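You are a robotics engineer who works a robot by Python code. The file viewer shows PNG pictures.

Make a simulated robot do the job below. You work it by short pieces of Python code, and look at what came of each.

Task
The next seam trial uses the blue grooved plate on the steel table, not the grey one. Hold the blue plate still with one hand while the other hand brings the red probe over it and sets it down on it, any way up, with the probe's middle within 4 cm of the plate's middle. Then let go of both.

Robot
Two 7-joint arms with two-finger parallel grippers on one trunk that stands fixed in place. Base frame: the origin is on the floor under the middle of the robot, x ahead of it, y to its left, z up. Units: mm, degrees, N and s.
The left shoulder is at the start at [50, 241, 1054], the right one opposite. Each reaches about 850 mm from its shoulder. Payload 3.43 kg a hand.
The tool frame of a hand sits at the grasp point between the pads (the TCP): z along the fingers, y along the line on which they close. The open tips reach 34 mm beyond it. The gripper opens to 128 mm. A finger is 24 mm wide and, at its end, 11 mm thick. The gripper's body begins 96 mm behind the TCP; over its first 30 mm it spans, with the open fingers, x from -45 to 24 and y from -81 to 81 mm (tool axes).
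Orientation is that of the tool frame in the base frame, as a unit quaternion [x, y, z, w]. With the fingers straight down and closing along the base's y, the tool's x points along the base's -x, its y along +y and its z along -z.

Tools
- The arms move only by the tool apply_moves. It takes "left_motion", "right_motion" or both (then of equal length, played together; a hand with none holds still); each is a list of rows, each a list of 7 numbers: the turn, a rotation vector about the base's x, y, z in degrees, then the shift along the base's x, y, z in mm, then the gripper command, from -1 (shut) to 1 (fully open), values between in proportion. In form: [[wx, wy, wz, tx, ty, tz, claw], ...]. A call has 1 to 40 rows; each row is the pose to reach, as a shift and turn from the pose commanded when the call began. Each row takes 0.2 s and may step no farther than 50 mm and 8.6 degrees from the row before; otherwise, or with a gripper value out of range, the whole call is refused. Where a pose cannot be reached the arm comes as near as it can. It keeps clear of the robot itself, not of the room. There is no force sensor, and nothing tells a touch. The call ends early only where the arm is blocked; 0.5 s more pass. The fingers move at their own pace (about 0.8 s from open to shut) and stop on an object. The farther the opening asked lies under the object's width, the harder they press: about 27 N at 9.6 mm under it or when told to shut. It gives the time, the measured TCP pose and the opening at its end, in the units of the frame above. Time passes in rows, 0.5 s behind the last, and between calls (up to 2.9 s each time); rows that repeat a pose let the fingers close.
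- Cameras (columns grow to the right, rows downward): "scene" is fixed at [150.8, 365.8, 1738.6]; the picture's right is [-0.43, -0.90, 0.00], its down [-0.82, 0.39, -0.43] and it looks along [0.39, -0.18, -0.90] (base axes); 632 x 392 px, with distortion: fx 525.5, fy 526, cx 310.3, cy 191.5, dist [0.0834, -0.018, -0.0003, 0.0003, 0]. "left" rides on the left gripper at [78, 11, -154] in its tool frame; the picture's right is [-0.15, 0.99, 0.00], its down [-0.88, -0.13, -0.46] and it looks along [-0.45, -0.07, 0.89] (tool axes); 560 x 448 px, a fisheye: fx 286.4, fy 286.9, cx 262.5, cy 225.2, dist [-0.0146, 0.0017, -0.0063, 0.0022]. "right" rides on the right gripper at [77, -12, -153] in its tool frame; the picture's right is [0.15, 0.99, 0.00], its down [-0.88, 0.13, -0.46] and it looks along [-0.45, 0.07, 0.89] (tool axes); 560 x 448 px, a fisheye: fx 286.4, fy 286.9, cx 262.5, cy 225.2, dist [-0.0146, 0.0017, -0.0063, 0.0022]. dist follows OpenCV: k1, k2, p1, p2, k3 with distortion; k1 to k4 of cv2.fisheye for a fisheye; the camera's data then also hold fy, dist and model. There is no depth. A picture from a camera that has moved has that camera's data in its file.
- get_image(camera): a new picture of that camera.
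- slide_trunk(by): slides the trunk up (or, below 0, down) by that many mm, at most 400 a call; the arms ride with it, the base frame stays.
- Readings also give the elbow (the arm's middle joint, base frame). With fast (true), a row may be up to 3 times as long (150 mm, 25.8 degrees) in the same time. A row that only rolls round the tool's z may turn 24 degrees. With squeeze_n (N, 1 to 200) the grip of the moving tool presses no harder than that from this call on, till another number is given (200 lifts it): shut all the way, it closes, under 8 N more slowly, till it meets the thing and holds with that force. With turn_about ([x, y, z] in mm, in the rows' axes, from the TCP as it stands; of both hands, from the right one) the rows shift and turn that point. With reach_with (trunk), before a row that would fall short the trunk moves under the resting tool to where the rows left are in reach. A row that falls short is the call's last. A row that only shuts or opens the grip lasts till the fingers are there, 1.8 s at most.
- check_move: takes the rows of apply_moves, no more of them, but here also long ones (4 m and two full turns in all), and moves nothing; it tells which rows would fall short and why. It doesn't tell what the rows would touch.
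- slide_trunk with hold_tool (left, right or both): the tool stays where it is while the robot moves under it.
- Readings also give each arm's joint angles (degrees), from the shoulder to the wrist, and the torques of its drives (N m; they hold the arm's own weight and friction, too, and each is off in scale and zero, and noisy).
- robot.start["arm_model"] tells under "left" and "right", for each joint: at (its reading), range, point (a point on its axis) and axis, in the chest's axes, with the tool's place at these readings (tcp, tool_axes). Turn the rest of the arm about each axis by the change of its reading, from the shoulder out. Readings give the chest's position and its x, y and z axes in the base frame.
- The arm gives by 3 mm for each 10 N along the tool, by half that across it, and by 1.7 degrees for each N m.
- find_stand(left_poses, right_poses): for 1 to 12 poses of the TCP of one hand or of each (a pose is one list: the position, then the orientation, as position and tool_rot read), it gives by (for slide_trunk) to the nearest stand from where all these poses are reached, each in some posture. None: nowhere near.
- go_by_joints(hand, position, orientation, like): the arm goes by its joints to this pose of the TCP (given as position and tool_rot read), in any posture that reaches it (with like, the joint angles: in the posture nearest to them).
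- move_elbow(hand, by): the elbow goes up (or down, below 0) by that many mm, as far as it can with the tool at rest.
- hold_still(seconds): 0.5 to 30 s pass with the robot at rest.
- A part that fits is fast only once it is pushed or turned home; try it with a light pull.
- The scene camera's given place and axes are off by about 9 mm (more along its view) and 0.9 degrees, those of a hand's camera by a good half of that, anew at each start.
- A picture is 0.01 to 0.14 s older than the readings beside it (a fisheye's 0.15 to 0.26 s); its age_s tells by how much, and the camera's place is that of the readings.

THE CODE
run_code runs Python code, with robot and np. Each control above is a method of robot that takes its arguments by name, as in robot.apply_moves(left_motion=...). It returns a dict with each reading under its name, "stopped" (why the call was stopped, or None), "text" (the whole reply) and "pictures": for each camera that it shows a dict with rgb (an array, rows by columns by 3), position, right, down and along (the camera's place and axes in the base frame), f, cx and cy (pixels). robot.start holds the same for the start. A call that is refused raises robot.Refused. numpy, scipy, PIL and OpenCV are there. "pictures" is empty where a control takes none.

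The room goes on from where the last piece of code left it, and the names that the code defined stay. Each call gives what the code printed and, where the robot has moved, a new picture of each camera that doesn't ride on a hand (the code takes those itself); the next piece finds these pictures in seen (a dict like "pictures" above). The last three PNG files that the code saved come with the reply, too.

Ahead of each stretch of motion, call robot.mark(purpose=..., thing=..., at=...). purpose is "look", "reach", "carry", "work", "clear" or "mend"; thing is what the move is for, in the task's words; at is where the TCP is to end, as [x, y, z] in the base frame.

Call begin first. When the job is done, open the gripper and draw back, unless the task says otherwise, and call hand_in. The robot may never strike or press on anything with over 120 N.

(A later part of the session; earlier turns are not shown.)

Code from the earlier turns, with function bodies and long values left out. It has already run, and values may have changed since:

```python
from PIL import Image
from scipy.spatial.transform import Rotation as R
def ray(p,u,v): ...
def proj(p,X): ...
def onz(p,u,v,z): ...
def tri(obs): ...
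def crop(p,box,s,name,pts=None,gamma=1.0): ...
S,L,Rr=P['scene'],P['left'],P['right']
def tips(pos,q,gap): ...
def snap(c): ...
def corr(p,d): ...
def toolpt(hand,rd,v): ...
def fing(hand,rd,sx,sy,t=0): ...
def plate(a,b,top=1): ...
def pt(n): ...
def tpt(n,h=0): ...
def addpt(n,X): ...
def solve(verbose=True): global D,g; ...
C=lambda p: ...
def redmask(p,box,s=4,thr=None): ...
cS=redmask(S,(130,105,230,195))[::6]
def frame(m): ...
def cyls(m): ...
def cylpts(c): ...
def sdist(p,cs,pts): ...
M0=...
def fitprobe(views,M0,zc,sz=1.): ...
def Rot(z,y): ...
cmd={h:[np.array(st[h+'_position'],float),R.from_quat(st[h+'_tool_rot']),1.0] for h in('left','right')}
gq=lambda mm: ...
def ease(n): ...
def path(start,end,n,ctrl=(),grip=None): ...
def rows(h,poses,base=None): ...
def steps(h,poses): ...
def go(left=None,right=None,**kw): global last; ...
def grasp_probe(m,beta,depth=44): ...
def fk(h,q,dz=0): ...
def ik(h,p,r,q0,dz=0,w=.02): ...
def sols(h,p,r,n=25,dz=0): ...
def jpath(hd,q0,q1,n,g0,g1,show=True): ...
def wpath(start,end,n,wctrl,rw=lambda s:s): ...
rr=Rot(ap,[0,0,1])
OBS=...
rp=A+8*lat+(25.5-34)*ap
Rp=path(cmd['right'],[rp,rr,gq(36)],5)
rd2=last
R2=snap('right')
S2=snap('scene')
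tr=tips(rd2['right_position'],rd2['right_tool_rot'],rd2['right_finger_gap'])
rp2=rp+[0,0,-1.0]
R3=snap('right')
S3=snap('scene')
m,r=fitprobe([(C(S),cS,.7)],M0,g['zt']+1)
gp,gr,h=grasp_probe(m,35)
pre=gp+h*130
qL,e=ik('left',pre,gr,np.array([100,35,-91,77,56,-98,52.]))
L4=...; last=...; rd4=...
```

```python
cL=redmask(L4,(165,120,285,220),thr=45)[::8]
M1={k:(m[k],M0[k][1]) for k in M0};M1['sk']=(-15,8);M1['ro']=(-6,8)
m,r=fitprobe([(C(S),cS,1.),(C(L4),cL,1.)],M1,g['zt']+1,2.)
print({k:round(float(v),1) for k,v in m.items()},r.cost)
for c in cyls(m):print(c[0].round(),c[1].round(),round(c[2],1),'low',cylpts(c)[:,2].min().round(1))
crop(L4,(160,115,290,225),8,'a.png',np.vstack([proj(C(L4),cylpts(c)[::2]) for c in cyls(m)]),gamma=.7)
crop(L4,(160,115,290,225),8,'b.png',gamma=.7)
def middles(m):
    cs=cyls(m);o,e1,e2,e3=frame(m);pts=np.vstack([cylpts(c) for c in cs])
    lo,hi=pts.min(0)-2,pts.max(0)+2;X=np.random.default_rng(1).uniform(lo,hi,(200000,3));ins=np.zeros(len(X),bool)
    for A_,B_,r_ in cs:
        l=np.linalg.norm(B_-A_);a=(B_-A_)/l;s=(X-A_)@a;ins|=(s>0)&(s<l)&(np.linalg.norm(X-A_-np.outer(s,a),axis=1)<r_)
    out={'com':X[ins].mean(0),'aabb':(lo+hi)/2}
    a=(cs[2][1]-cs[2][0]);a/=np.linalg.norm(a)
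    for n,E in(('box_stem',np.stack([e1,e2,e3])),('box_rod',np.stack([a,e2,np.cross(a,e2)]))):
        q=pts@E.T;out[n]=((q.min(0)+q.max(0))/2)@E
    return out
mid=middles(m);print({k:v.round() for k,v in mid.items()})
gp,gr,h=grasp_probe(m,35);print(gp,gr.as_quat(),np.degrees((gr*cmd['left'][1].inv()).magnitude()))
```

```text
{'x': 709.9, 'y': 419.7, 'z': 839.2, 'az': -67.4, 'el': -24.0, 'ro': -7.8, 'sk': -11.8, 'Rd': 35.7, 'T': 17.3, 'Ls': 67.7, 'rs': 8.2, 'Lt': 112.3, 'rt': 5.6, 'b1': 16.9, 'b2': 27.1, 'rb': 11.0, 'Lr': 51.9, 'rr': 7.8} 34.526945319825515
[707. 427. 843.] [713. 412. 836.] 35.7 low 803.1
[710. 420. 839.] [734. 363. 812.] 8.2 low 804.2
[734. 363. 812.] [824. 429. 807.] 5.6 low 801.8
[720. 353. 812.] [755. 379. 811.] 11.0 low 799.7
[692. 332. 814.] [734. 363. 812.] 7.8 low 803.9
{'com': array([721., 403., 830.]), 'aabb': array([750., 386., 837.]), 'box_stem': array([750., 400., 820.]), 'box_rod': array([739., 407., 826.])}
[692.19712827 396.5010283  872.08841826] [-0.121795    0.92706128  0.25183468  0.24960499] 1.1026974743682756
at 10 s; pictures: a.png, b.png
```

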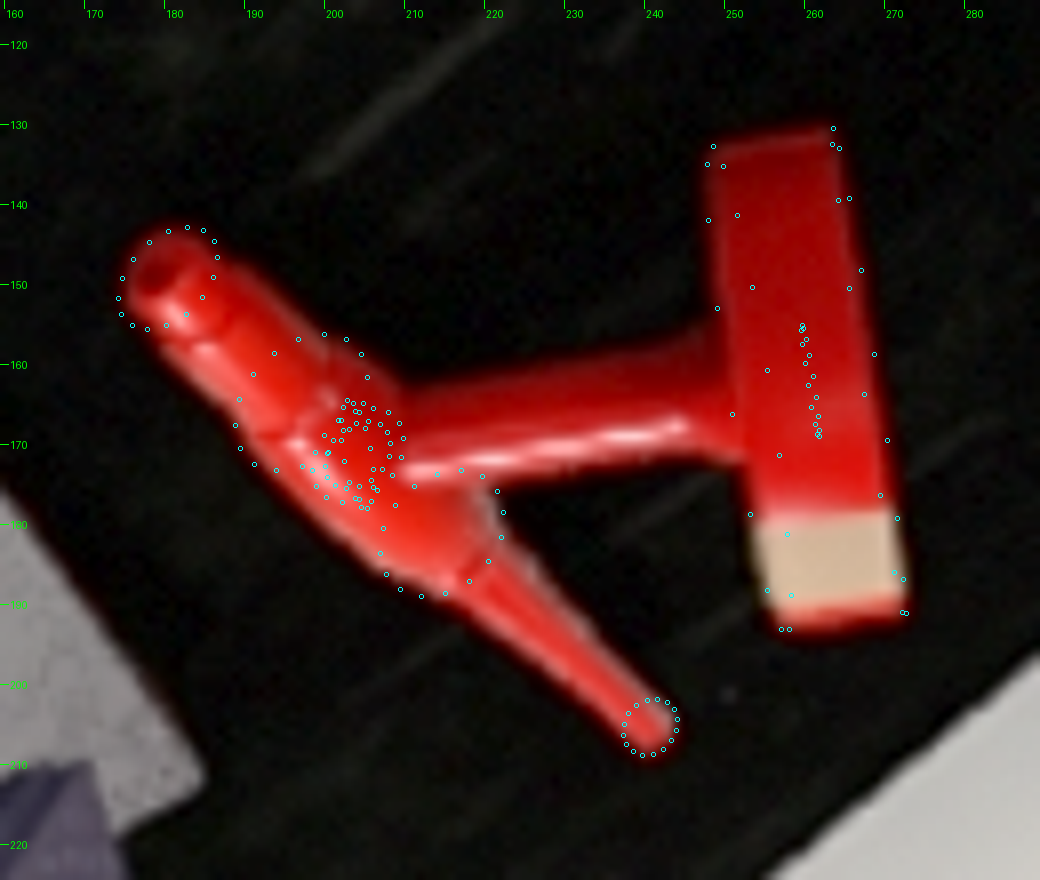

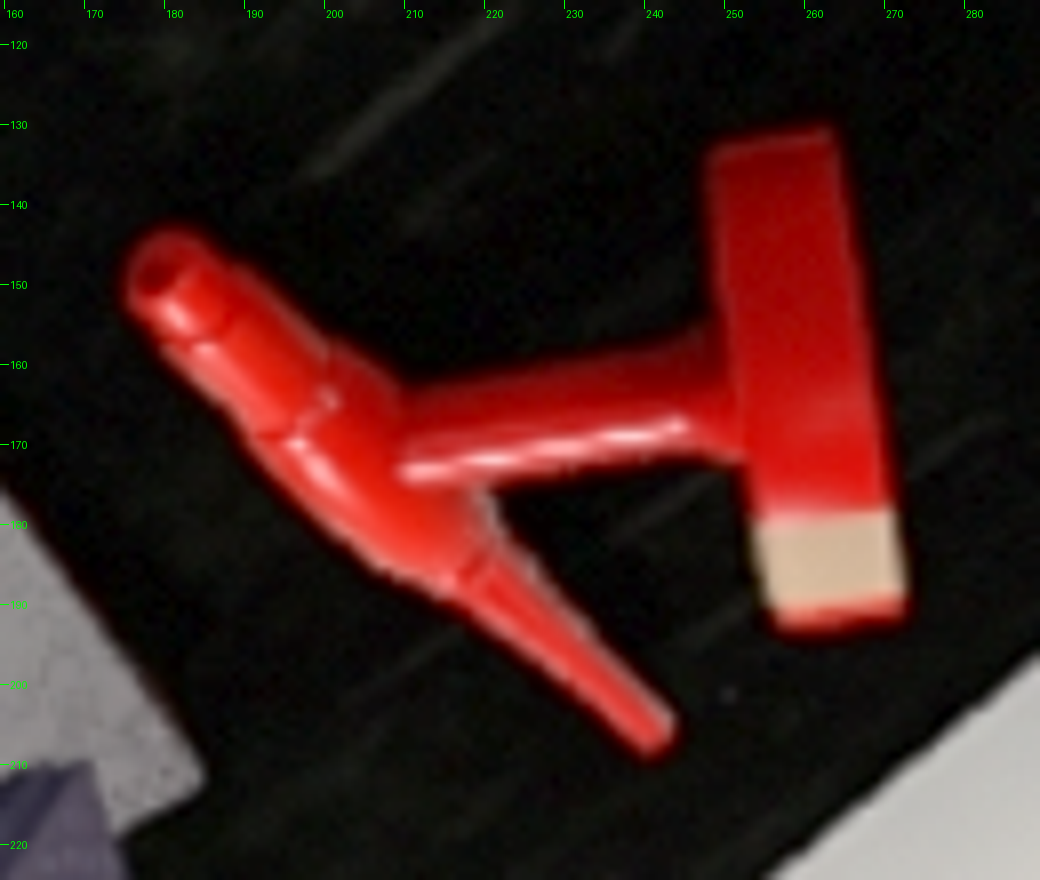

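```python
gp,gr,h=grasp_probe(m,35,47)
ref=np.array([740,398,g['zt']+1]);pc=np.array([g['px'],g['py'],g['zt']+g['th']])
def placepose(psi):
    Z=R.from_euler('z',psi,degrees=True);return pc+Z.apply(gp-ref),Z*gr
Lin=path(cmd['left'],[gp,gr,gq(44)],9)
for i,pz in enumerate(Lin): pz[2]=1+(gq(44)-1)*min(1,(i+1)/6)
oks=[]
for psi in(-78,-90):
    pp,pr=placepose(psi)
    Lc=path([gp,gr,-1],[pp+[0,0,14],pr,-1],20,ctrl=[gp+[-5,-5,110],pp+[15,15,110]])
    hh=-pr.apply([0,0,1])
    ck=robot.check_move(left_motion=rows('left',Lin+Lc+[[pp,pr,-1],[pp+hh*60,pr,0],[pp+hh*70+[0,60,60],pr,0]]))['text'];print(psi,pp.round(),ck)
    q=np.array(rd4['left_joint angles'])
    for p_,r_,_ in Lin[-1:]+Lc: q,e=ik('left',p_,r_,q)
    print(q.round(),e,fk('left',q)[2][3].round())
    oks.append('every row' in ck)
```

```text
-78 [442. 215. 886.] every row is in reach
[ 95.  76. -89. 138.  67. -60.   6.] 0.0009315573231327638 [ 143.  537. 1062.]
-90 [453. 216. 886.] every row is in reach
[ 94.  78. -89. 131.  80. -53. -18.] 0.001329118224073705 [ 133.  540. 1060.]
at 10 s; pictures: scene
```

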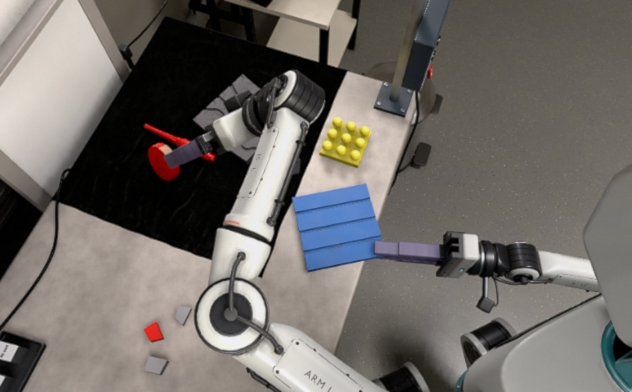

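```python
robot.mark(purpose='reach',thing='red probe',at=gp.tolist())
print(steps('left',Lin))
go(left=Lin);rd5=last
L5=snap('left');S5=snap('scene')
tl=tips(rd5['left_position'],rd5['left_tool_rot'],rd5['left_finger_gap'])
crop(L5,(130,110,360,300),5,'a.png',np.vstack([proj(C(L5),cylpts(c)[::2]) for c in cyls(m)]+[proj(C(L5),tl)]),gamma=.7)
crop(S5,(130,105,240,195),8,'b.png',gamma=.7)
```

```text
(np.float64(17.5), np.float64(0.2))
time_s: 12.6
left_position: [691.3, 395.2, 874.6]
left_tool_rot: [-0.123, 0.928, 0.25, 0.248]
left_finger_gap: 44.1
left_joint angles: [90.6, 32.8, -91.8, 60.3, 50.2, -82.8, 45.7]
left_joint torques: [17.03, 0.17, 4.92, 0.06, -0.72, -0.04, -0.01]
left_elbow: [321.3, 390.3, 1056.7]
right_position: [368.9, 100.2, 805.6]
right_tool_rot: [0.182, 0.684, 0.682, 0.182]
right_finger_gap: 11.9
right_joint angles: [5.3, 24.4, -52.7, 118.2, -150.4, 11.2, -100.3]
right_joint torques: [4.42, -1.29, 2.32, 5.66, 0.03, -0.9, -0.07]
right_elbow: [90.0, -357.1, 766.7]
left joints allow a turn about the tool's z of: [220.0, -170.0]
trunk travel left (down, up): [-225.0, 176.0]
chest position: [0.1, 0.7, 1054.5]
chest axes: [[1.0, 0.0, 0.0], [0.0, 1.0, 0.0], [0.0, 0.0, 1.0]]
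at 13 s; pictures: scene, a.png, b.png
```

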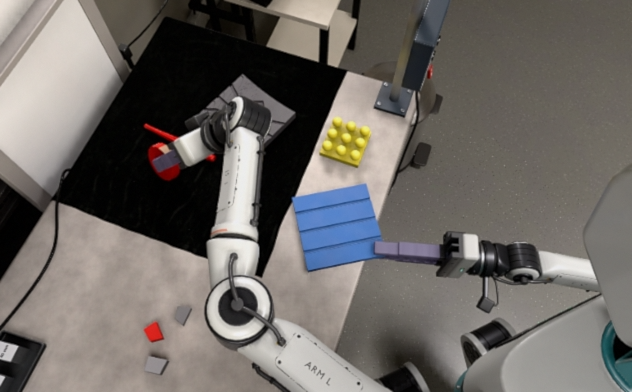

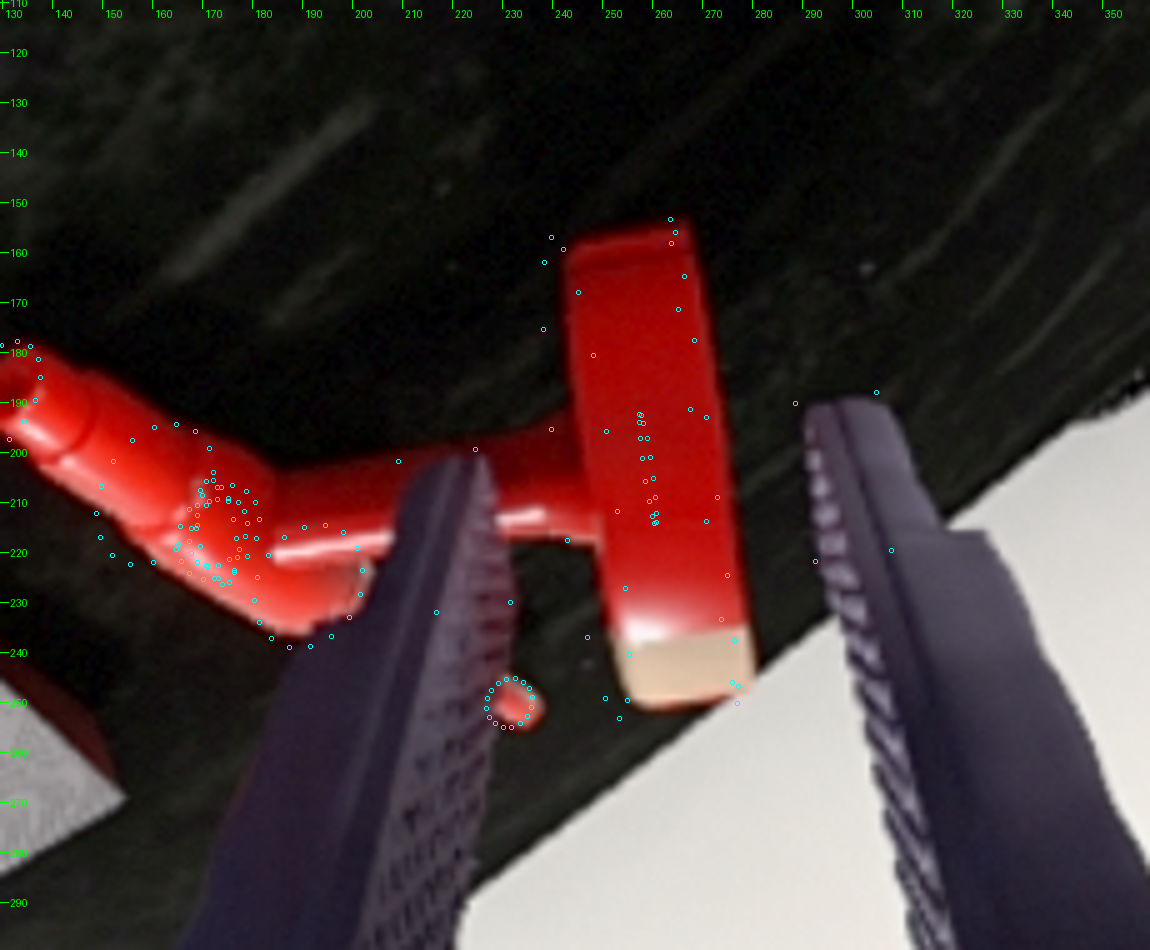

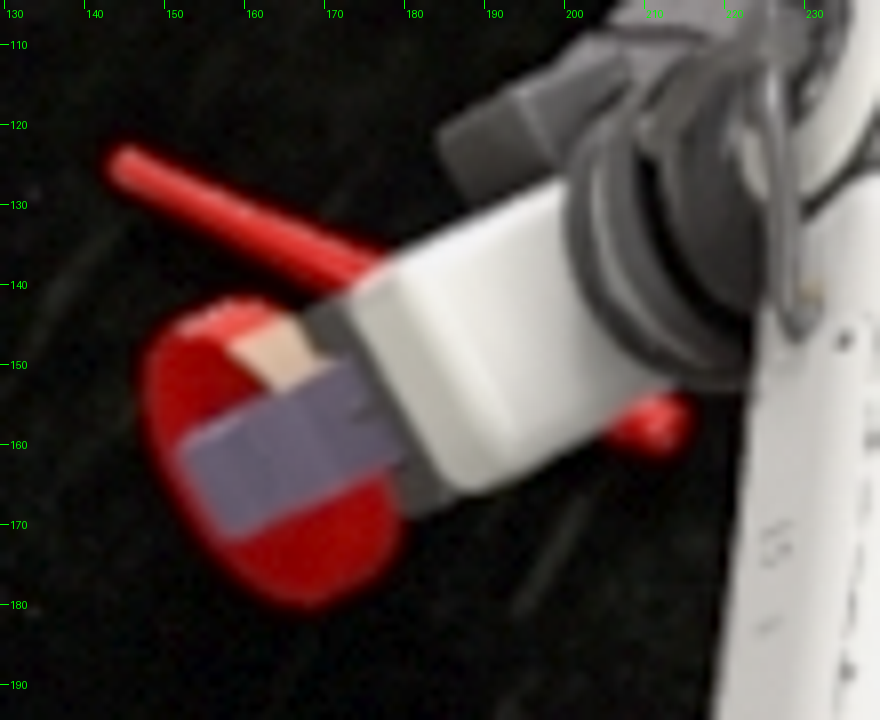

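```python
gp2=gp+gr.apply([0,1.3,0])
robot.mark(purpose='reach',thing='red probe',at=gp2.tolist())
go(left=[[gp2,gr,gq(32)],[gp2,gr,-1]]);rd6=last
L6=snap('left');S6=snap('scene')
crop(L6,(110,110,360,300),5,'a.png',np.vstack([proj(C(L6),cylpts(c)[::2]) for c in cyls(m)]),gamma=.7)
crop(S6,(130,105,240,195),8,'b.png',gamma=.7)
```

```text
time_s: 13.5
left_position: [690.0, 395.9, 875.6]
left_tool_rot: [-0.125, 0.927, 0.251, 0.25]
left_finger_gap: 17.1
left_joint angles: [91.1, 33.1, -92.6, 60.7, 50.6, -82.6, 46.0]
left_joint torques: [16.24, 0.16, 4.65, 0.11, -0.38, 0.01, -0.1]
left_elbow: [321.6, 395.0, 1057.7]
right_position: [368.9, 100.2, 805.7]
right_tool_rot: [0.182, 0.684, 0.682, 0.182]
right_finger_gap: 11.9
right_joint angles: [5.3, 24.4, -52.6, 118.4, -150.8, 11.4, -99.8]
right_joint torques: [4.59, -0.53, 2.18, 6.02, 0.06, -1.03, -0.09]
right_elbow: [87.6, -354.2, 763.7]
left joints allow a turn about the tool's z of: [220.0, -170.0]
trunk travel left (down, up): [-225.0, 176.0]
chest position: [0.7, -0.1, 1053.7]
chest axes: [[1.0, 0.0, 0.0001], [0.0, 1.0, 0.0001], [-0.0001, -0.0001, 1.0]]
at 14 s; pictures: scene, a.png, b.png
```

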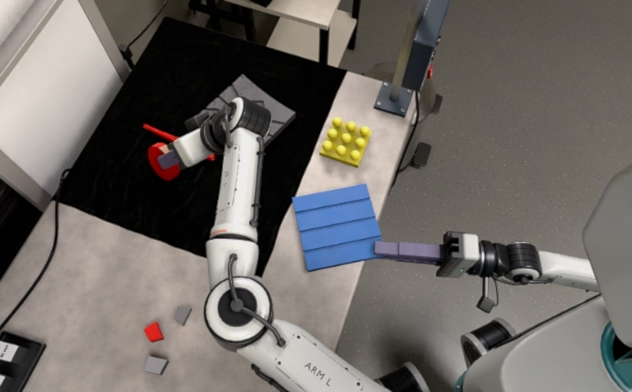

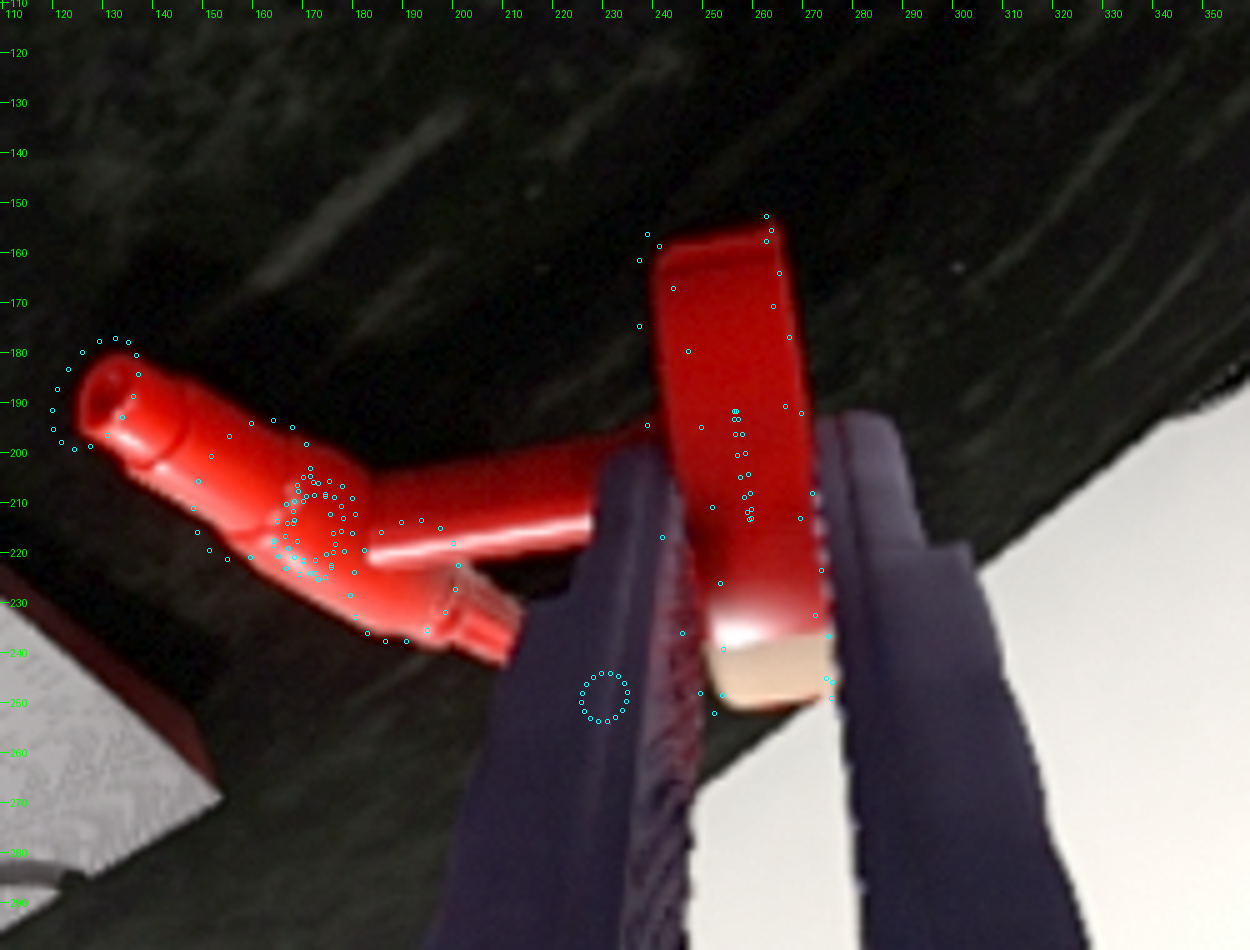

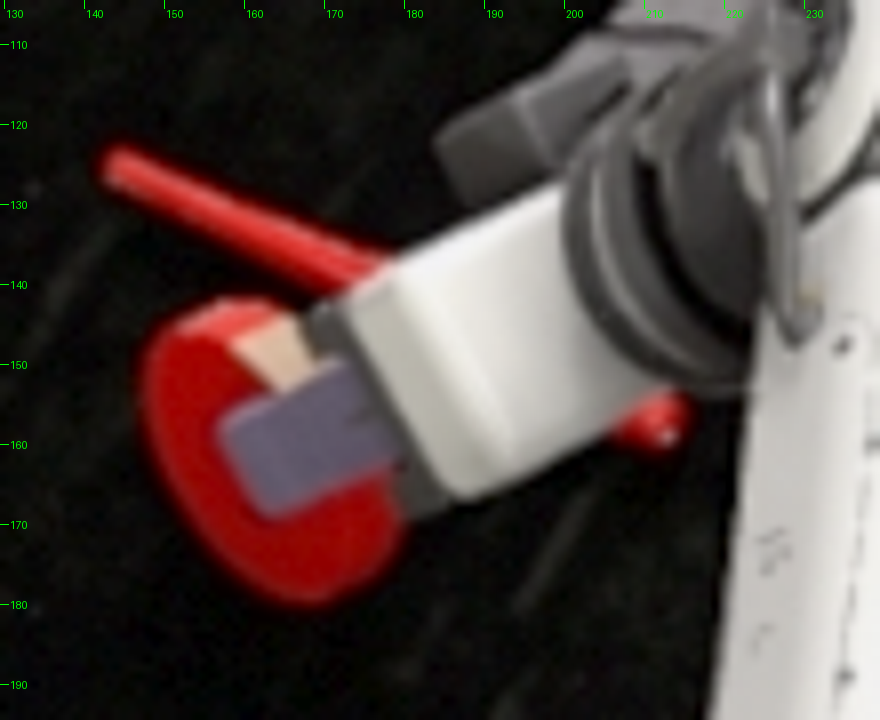

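```python
gp=gp2;pc[2]=812.5;ref[2]=801.5
psi=-78;pp,pr=placepose(psi)
Lc=path(cmd['left'],[pp+[0,0,14],pr,-1],18,ctrl=[gp+[-3,-3,125],pp+[15,15,110]])
# the turn starts only once the probe is off the cloth
for i,pz in enumerate(Lc):
    s=np.clip((i+1-1.5)/(17-1.5),0,1);s=.5*s+.5*s*s*(3-2*s);pz[1]=R.from_euler('z',psi*s,degrees=True)*gr
print(steps('left',Lc),[p[0].round().tolist() for p in Lc[::2]])
ck=robot.check_move(left_motion=rows('left',Lc+[[pp,pr,-1]]))['text'];print(ck)
if 'every row' in ck:
    robot.mark(purpose='carry',thing='red probe',at=pp.tolist())
    go(left=Lc);rd7=last
    L7=snap('left');S7=snap('scene');R7=snap('right')
    def held(rd):
        T=R.from_quat(rd['left_tool_rot'])*R.from_quat(rd6['left_tool_rot']).inv()
        return lambda X:np.array(rd['left_position'])+T.apply(X-np.array(rd6['left_position']))
    H=held(rd7);PP=np.vstack([H(cylpts(c)[::4]) for c in cyls(m)]+[[plate(a,b,1)(g) for a in(-1,1) for b in(-1,1)]])
    crop(L7,(60,70,400,330),4,'a.png',proj(C(L7),PP),gamma=.8)
    crop(R7,(220,90,400,300),5,'b.png',proj(C(R7),PP),gamma=.8)
    crop(S7,(270,160,410,295),7,'c.png',proj(C(S7),PP),gamma=.8)
```

```text
(np.float64(30.5), np.float64(6.3)) [[690.0, 395.0, 887.0], [680.0, 389.0, 914.0], [657.0, 372.0, 942.0], [619.0, 344.0, 962.0], [571.0, 310.0, 970.0], [523.0, 275.0, 966.0], [483.0, 246.0, 952.0], [457.0, 227.0, 930.0], [446.0, 217.0, 909.0]]
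every row is in reach
time_s: 17.5
left_position: [441.6, 216.3, 898.9]
left_tool_rot: [0.487, 0.797, 0.039, 0.354]
left_finger_gap: 0.0
left_joint angles: [91.4, 76.3, -86.2, 138.4, 66.7, -60.9, 5.9]
left_joint torques: [7.64, 0.16, 5.46, -0.54, -0.29, 0.56, -0.1]
left_elbow: [142.3, 538.7, 1057.5]
right_position: [368.9, 100.2, 805.6]
right_tool_rot: [0.183, 0.683, 0.683, 0.183]
right_finger_gap: 11.9
right_joint angles: [5.1, 24.3, -52.5, 118.3, -150.2, 11.3, -100.6]
right_joint torques: [4.18, -0.8, 2.31, 6.14, -0.01, -0.83, -0.09]
right_elbow: [87.6, -354.5, 768.7]
left joints allow a turn about the tool's z of: [180.0, -170.0]
trunk travel left (down, up): [-225.0, 176.0]
chest position: [0.3, 0.4, 1054.8]
chest axes: [[1.0, 0.0, 0.0], [0.0, 1.0, 0.0], [0.0, 0.0, 1.0]]
at 18 s; pictures: scene, a.png, b.png, c.png
```

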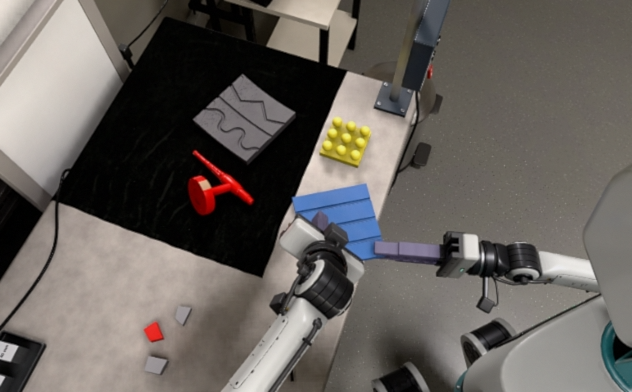

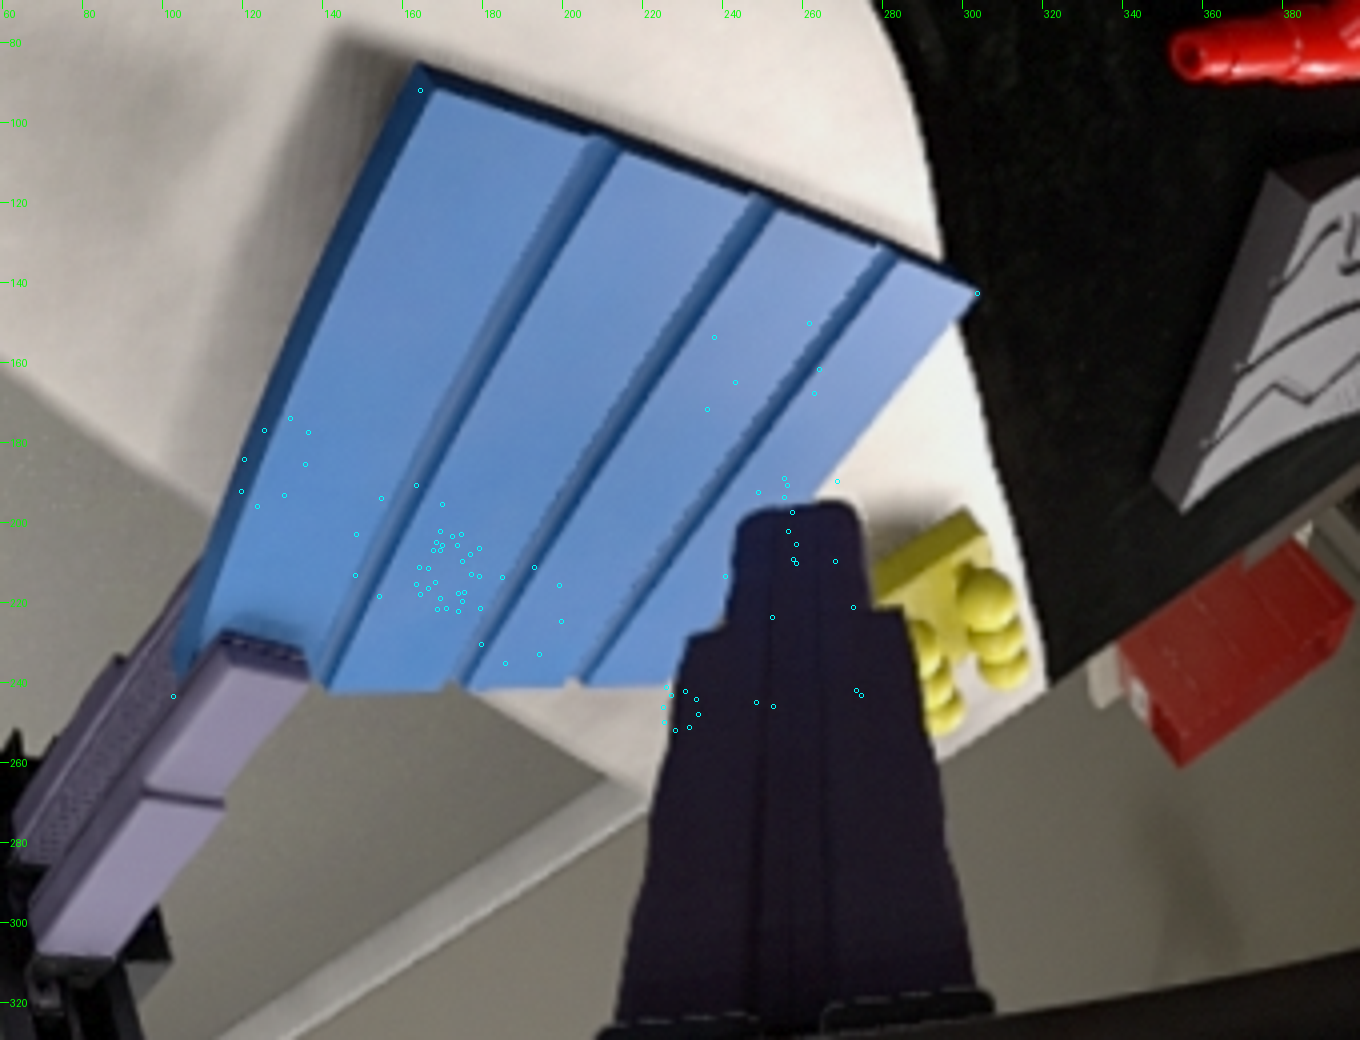

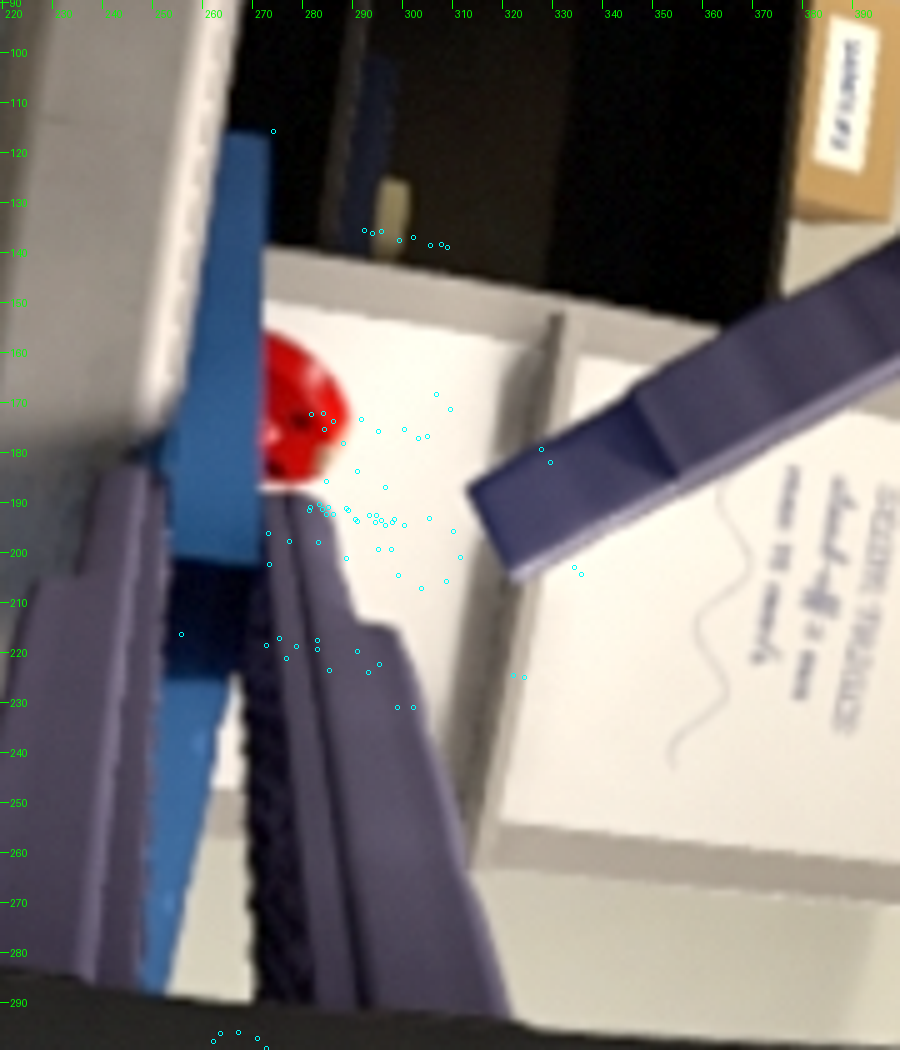

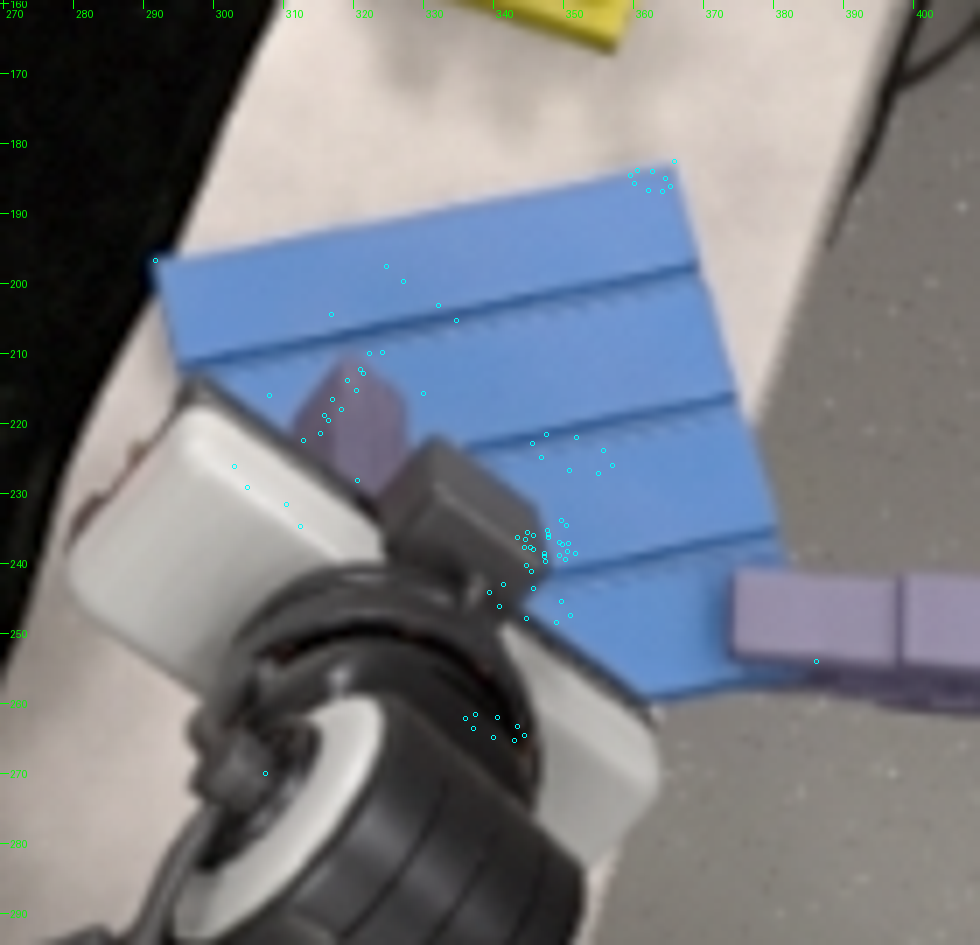

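```python
crop(S7,(175,135,275,230),10,'a.png',gamma=.7)
crop(L7,(330,20,530,200),5,'b.png',gamma=.7)
a=S['rgb'][55:200,130:390];b=S7['rgb'][55:200,130:390]
Image.fromarray(np.vstack([a,b,np.clip(np.abs(a.astype(int)-b)*3,0,255).astype(np.uint8)])).resize((780,1305),Image.BICUBIC).save('c.png')
```

```text
at 18 s; pictures: a.png, b.png, c.png
```

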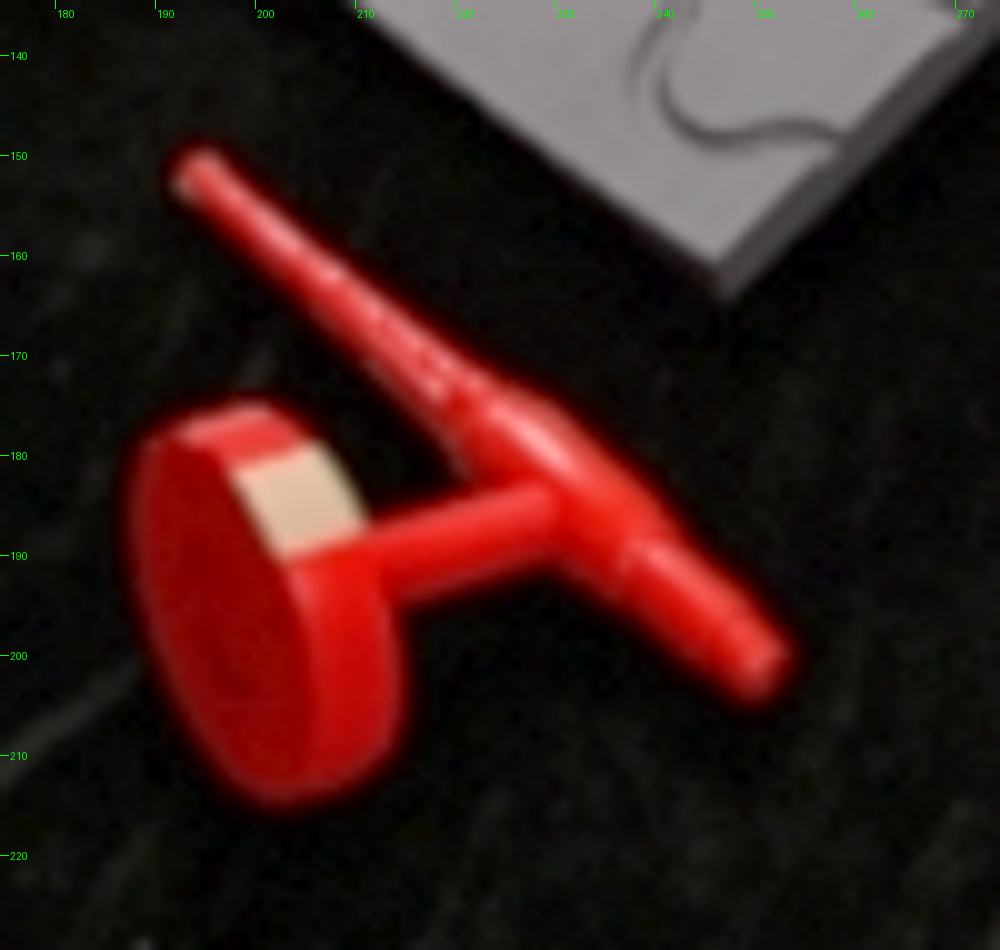

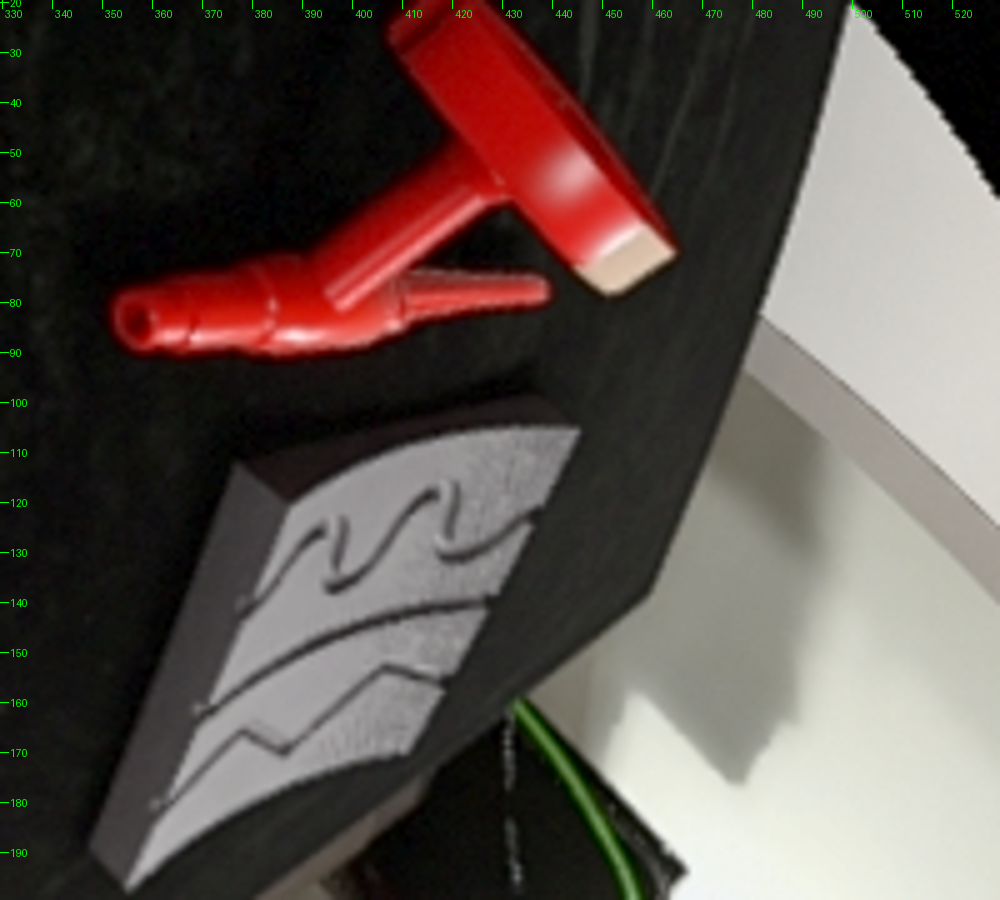

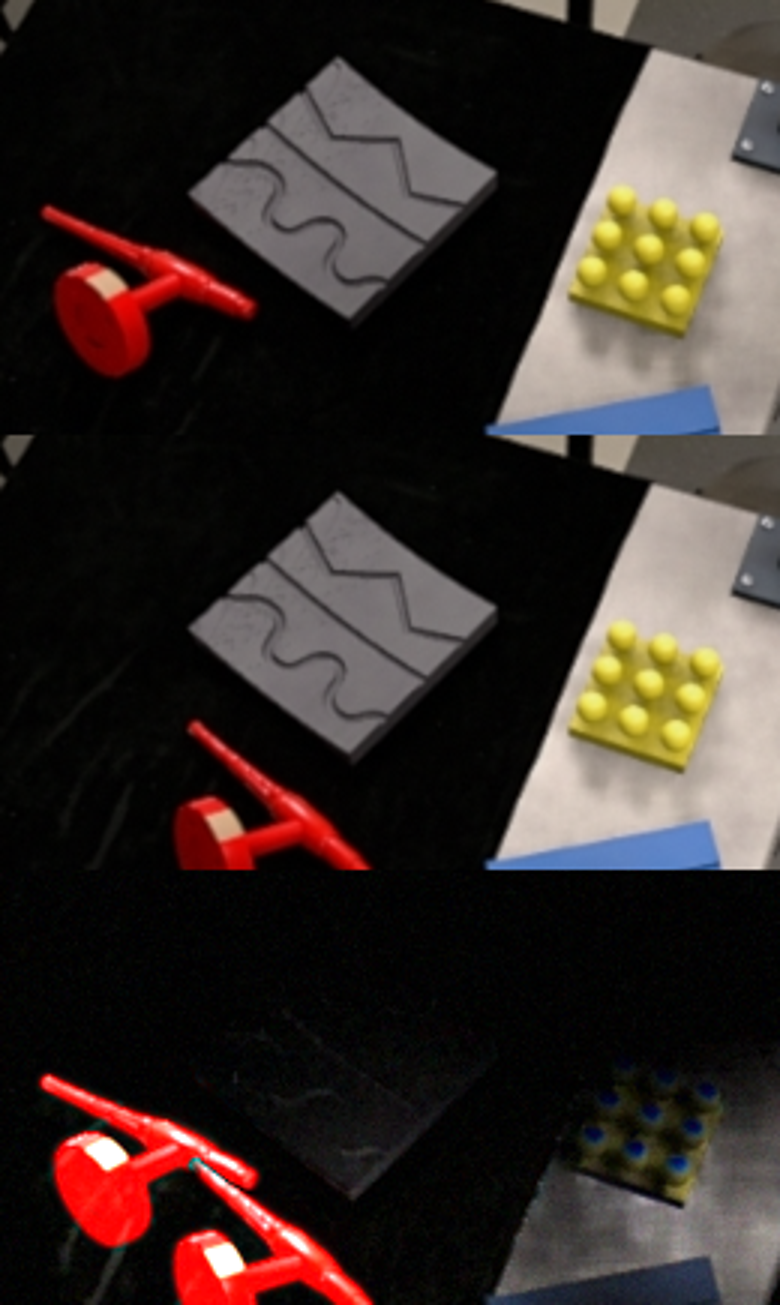

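```python
m_old=dict(m)
OBS+=[(L7,plate(-1,1),167.8,91.3,.6),(L7,plate(-1,1,0),164,84.5,.8),(L7,plate(1,1),304.5,142,.6)]
solve(False);print({k:round(float(g[k]),1) for k in('px','py','pa','zt','th')},D)
cS7=redmask(S7,(175,135,275,230))[::6];cL7=redmask(L7,(340,0,480,100),thr=60)[::10]
cL7=cL7[cL7[:,1]>3]
M2={k:(m_old[k],1.) for k in M0}
M2.update(x=(620,99),y=(375,99),z=(838,10),az=(-80,30),el=(-24,4),ro=(-8,4))
m,r=fitprobe([(C(S7),cS7,1.),(C(L7),cL7,1.5)],M2,g['zt']+1,2.)
print({k:round(float(v),1) for k,v in m.items()},r.cost)
for c in cyls(m):print(c[0].round(),c[1].round(),round(c[2],1),'low',cylpts(c)[:,2].min().round(1))
crop(S7,(175,135,275,230),8,'a.png',np.vstack([proj(C(S7),cylpts(c)) for c in cyls(m)]),gamma=.7)
crop(L7,(335,0,485,110),7,'b.png',np.vstack([proj(C(L7),cylpts(c)) for c in cyls(m)]),gamma=.7)
mid=middles(m);o,e1,e2,e3=frame(m);print({k:v.round() for k,v in mid.items()},[(mid['com']-o)@e for e in(e1,e2,e3)])
def grasp_stem(m,beta,s=26,d=16):
    o,e1,e2,e3=frame(m);n=-e3;hz=np.cross([0,0,1],n);hz/=np.linalg.norm(hz);t=np.cross(n,hz)
    h=t*np.cos(np.radians(beta))+hz*np.sin(np.radians(beta))
    return o+e3*s+h*(33.5-d),Rot(-h,np.cross(-h,n)),h
for b in(0,5,10,15):
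    gp,gr,h=grasp_stem(m,b);q,e=ik('left',gp,gr,np.array(rd7['left_joint angles']))
    print(b,gp.round(),gr.apply([1,0,0]).round(2),q.round(),round(e,1),'tip low',tips(gp,gr.as_quat(),34)[:,2].min().round(1))
```

```text
{'px': 456.6, 'py': 167.6, 'pa': -13.3, 'zt': 800.9, 'th': 12.2} {'scene': array([-2.30718859, -3.35271243, -8.76665887, -0.496866  , -0.08493009, -0.18574345]), 'left': array([-0.04756003, -5.72735279,  2.91280519,  0.06207226,  0.12162594,  0.23861013]), 'right': array([ -0.01851608,   2.06433959, -11.45406281,  -0.18534949,   0.4308285 ,   0.12796068])}
{'x': 612.9, 'y': 379.3, 'z': 838.7, 'az': -83.6, 'el': -23.4, 'ro': -7.9, 'sk': -13.5, 'Rd': 35.1, 'T': 16.2, 'Ls': 67.5, 'rs': 7.3, 'Lt': 112.1, 'rt': 5.2, 'b1': 16.6, 'b2': 27.2, 'rb': 10.3, 'Lr': 51.9, 'rr': 7.4} 52.781454448027446
[612. 387. 842.] [614. 372. 835.] 35.1 low 803.2
[613. 379. 839.] [620. 318. 812.] 7.3 low 805.1
[620. 318. 812.] [724. 360. 809.] 5.2 low 803.3
[604. 312. 812.] [645. 328. 811.] 10.3 low 800.7
[572. 298. 813.] [620. 318. 812.] 7.4 low 804.5
{'com': array([619., 361., 830.]), 'aabb': array([647., 346., 837.]), 'box_stem': array([645., 348., 819.]), 'box_rod': array([636., 359., 826.])} [np.float64(4.146732795932088), np.float64(-0.11126785043965903), np.float64(21.30542155001425)]
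0 [616. 349. 844.] [-0.1   0.91  0.4 ] [ 93.  24. -96.  46.  75. -99. -63.] 0.1 tip low 808.4
5 [615. 349. 844.] [-0.1   0.91  0.4 ] [ 94.  29. -98.  57.  74. -96. -58.] 0.0 tip low 806.3
10 [613. 348. 844.] [-0.1   0.91  0.4 ] [ 95.  33. -99.  66.  72. -93. -53.] 0.0 tip low 804.2
15 [612. 348. 844.] [-0.1   0.91  0.4 ] [  96.   37. -101.   74.   69.  -89.  -49.] 0.0 tip low 802.3
at 18 s; pictures: a.png, b.png
```

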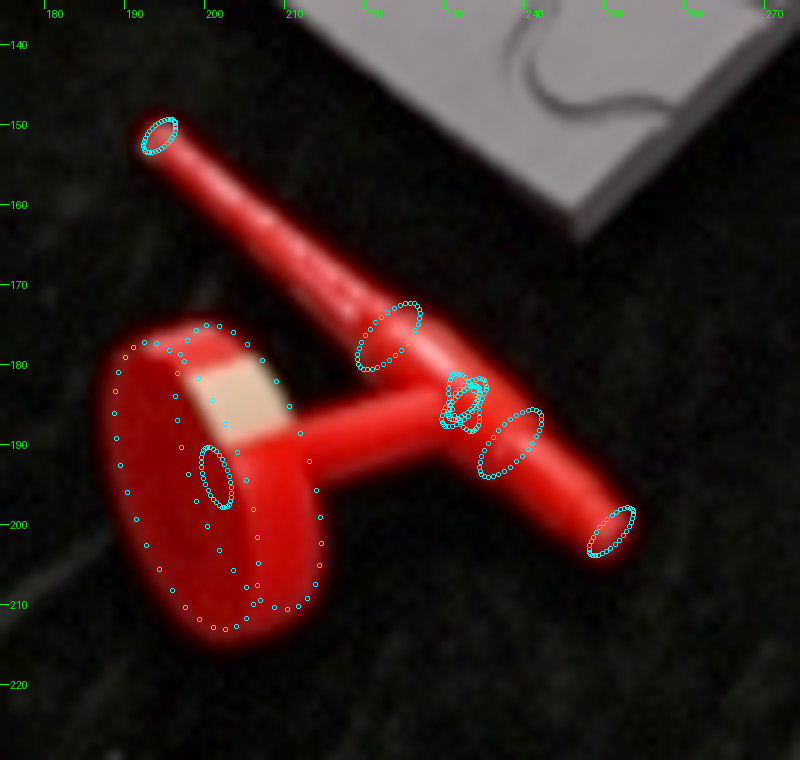

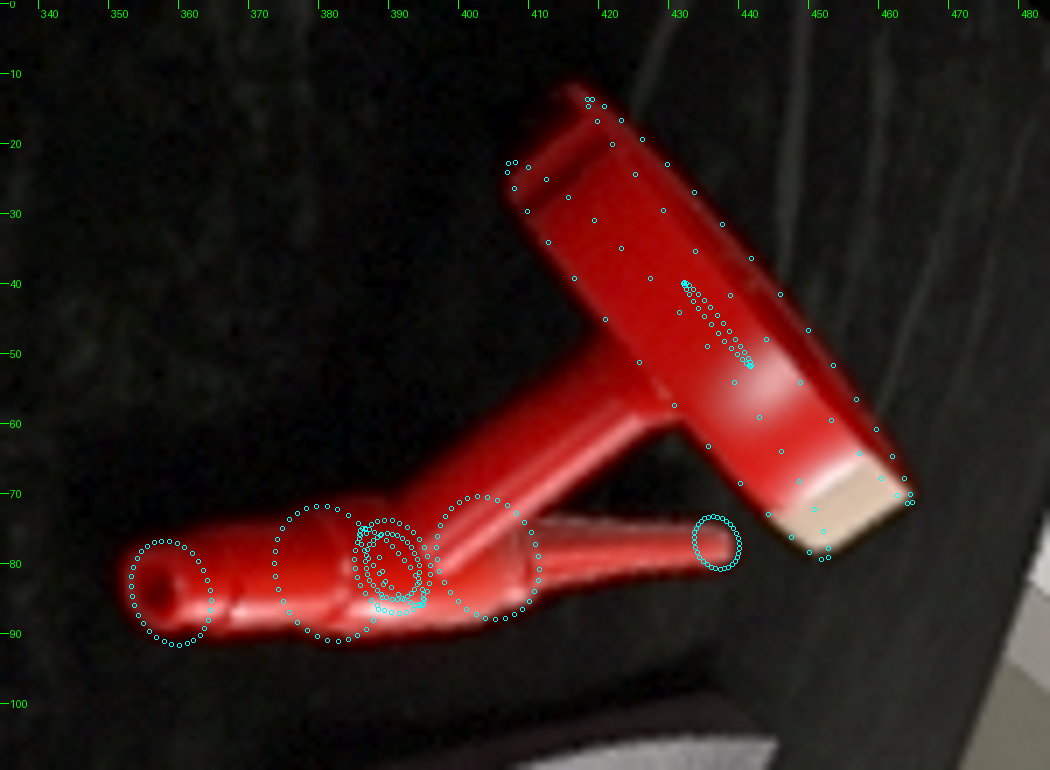

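```python
gp,gr,h=grasp_stem(m,3,27.5,16)
ref=np.array([637,355,801.8]);pc=np.array([g['px'],g['py'],812.8]);psi=-62
pre=gp+h*70
La=path(cmd['left'],[pre,gr,gq(44)],11,ctrl=[[545,275,945]])
for i,pz in enumerate(La): pz[2]=-1+(gq(44)+1)*min(1,(i+1)/5)
pp,pr=placepose(psi)
Lin=path(La[-1],[gp,gr,gq(36)],6)
Lc=path([gp+[0,0,25],gr,-1],[pp+[0,0,12],pr,-1],14,ctrl=[gp+[-3,-3,75],pp+[10,10,65]])
hh=-pr.apply([0,0,1])
print(steps('left',La),pp.round())
ck=robot.check_move(left_motion=rows('left',La+Lin+Lc+[[pp,pr,-1],[pp+hh*70,pr,0],[pp+hh*80+[-20,120,50],pr,0]]))['text'];print(ck)
if 'every row' in ck:
    robot.mark(purpose='mend',thing='red probe',at=gp.tolist())
    go(left=La);rd8=last
    L8=snap('left');S8=snap('scene')
    crop(L8,(150,70,370,290),5,'a.png',np.vstack([proj(C(L8),cylpts(c)[::2]) for c in cyls(m)]),gamma=.7)
```

```text
(np.float64(23.4), np.float64(7.0)) [440. 183. 855.]
every row is in reach
time_s: 20.2
left_position: [615.4, 319.9, 908.1]
left_tool_rot: [0.657, 0.726, 0.152, -0.133]
left_finger_gap: 43.8
left_joint angles: [101.4, 22.9, -100.2, 50.4, 80.3, -102.2, -60.2]
left_joint torques: [16.69, -0.55, 4.02, -0.65, -0.44, -0.08, 0.06]
left_elbow: [338.1, 345.6, 1109.2]
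right_position: [368.9, 100.3, 805.7]
right_tool_rot: [0.183, 0.684, 0.682, 0.182]
right_finger_gap: 11.9
right_joint angles: [5.4, 24.4, -52.7, 118.2, -150.4, 11.2, -100.2]
right_joint torques: [4.46, -0.82, 2.34, 5.83, 0.0, -0.99, -0.1]
right_elbow: [88.7, -353.9, 767.7]
left joints allow a turn about the tool's z of: [110.0, -230.0]
trunk travel left (down, up): [-225.0, 176.0]
chest position: [0.2, 0.5, 1055.0]
chest axes: [[1.0, 0.0, 0.0001], [0.0, 1.0, -0.0001], [-0.0001, 0.0001, 1.0]]
at 20 s; pictures: scene, a.png
```

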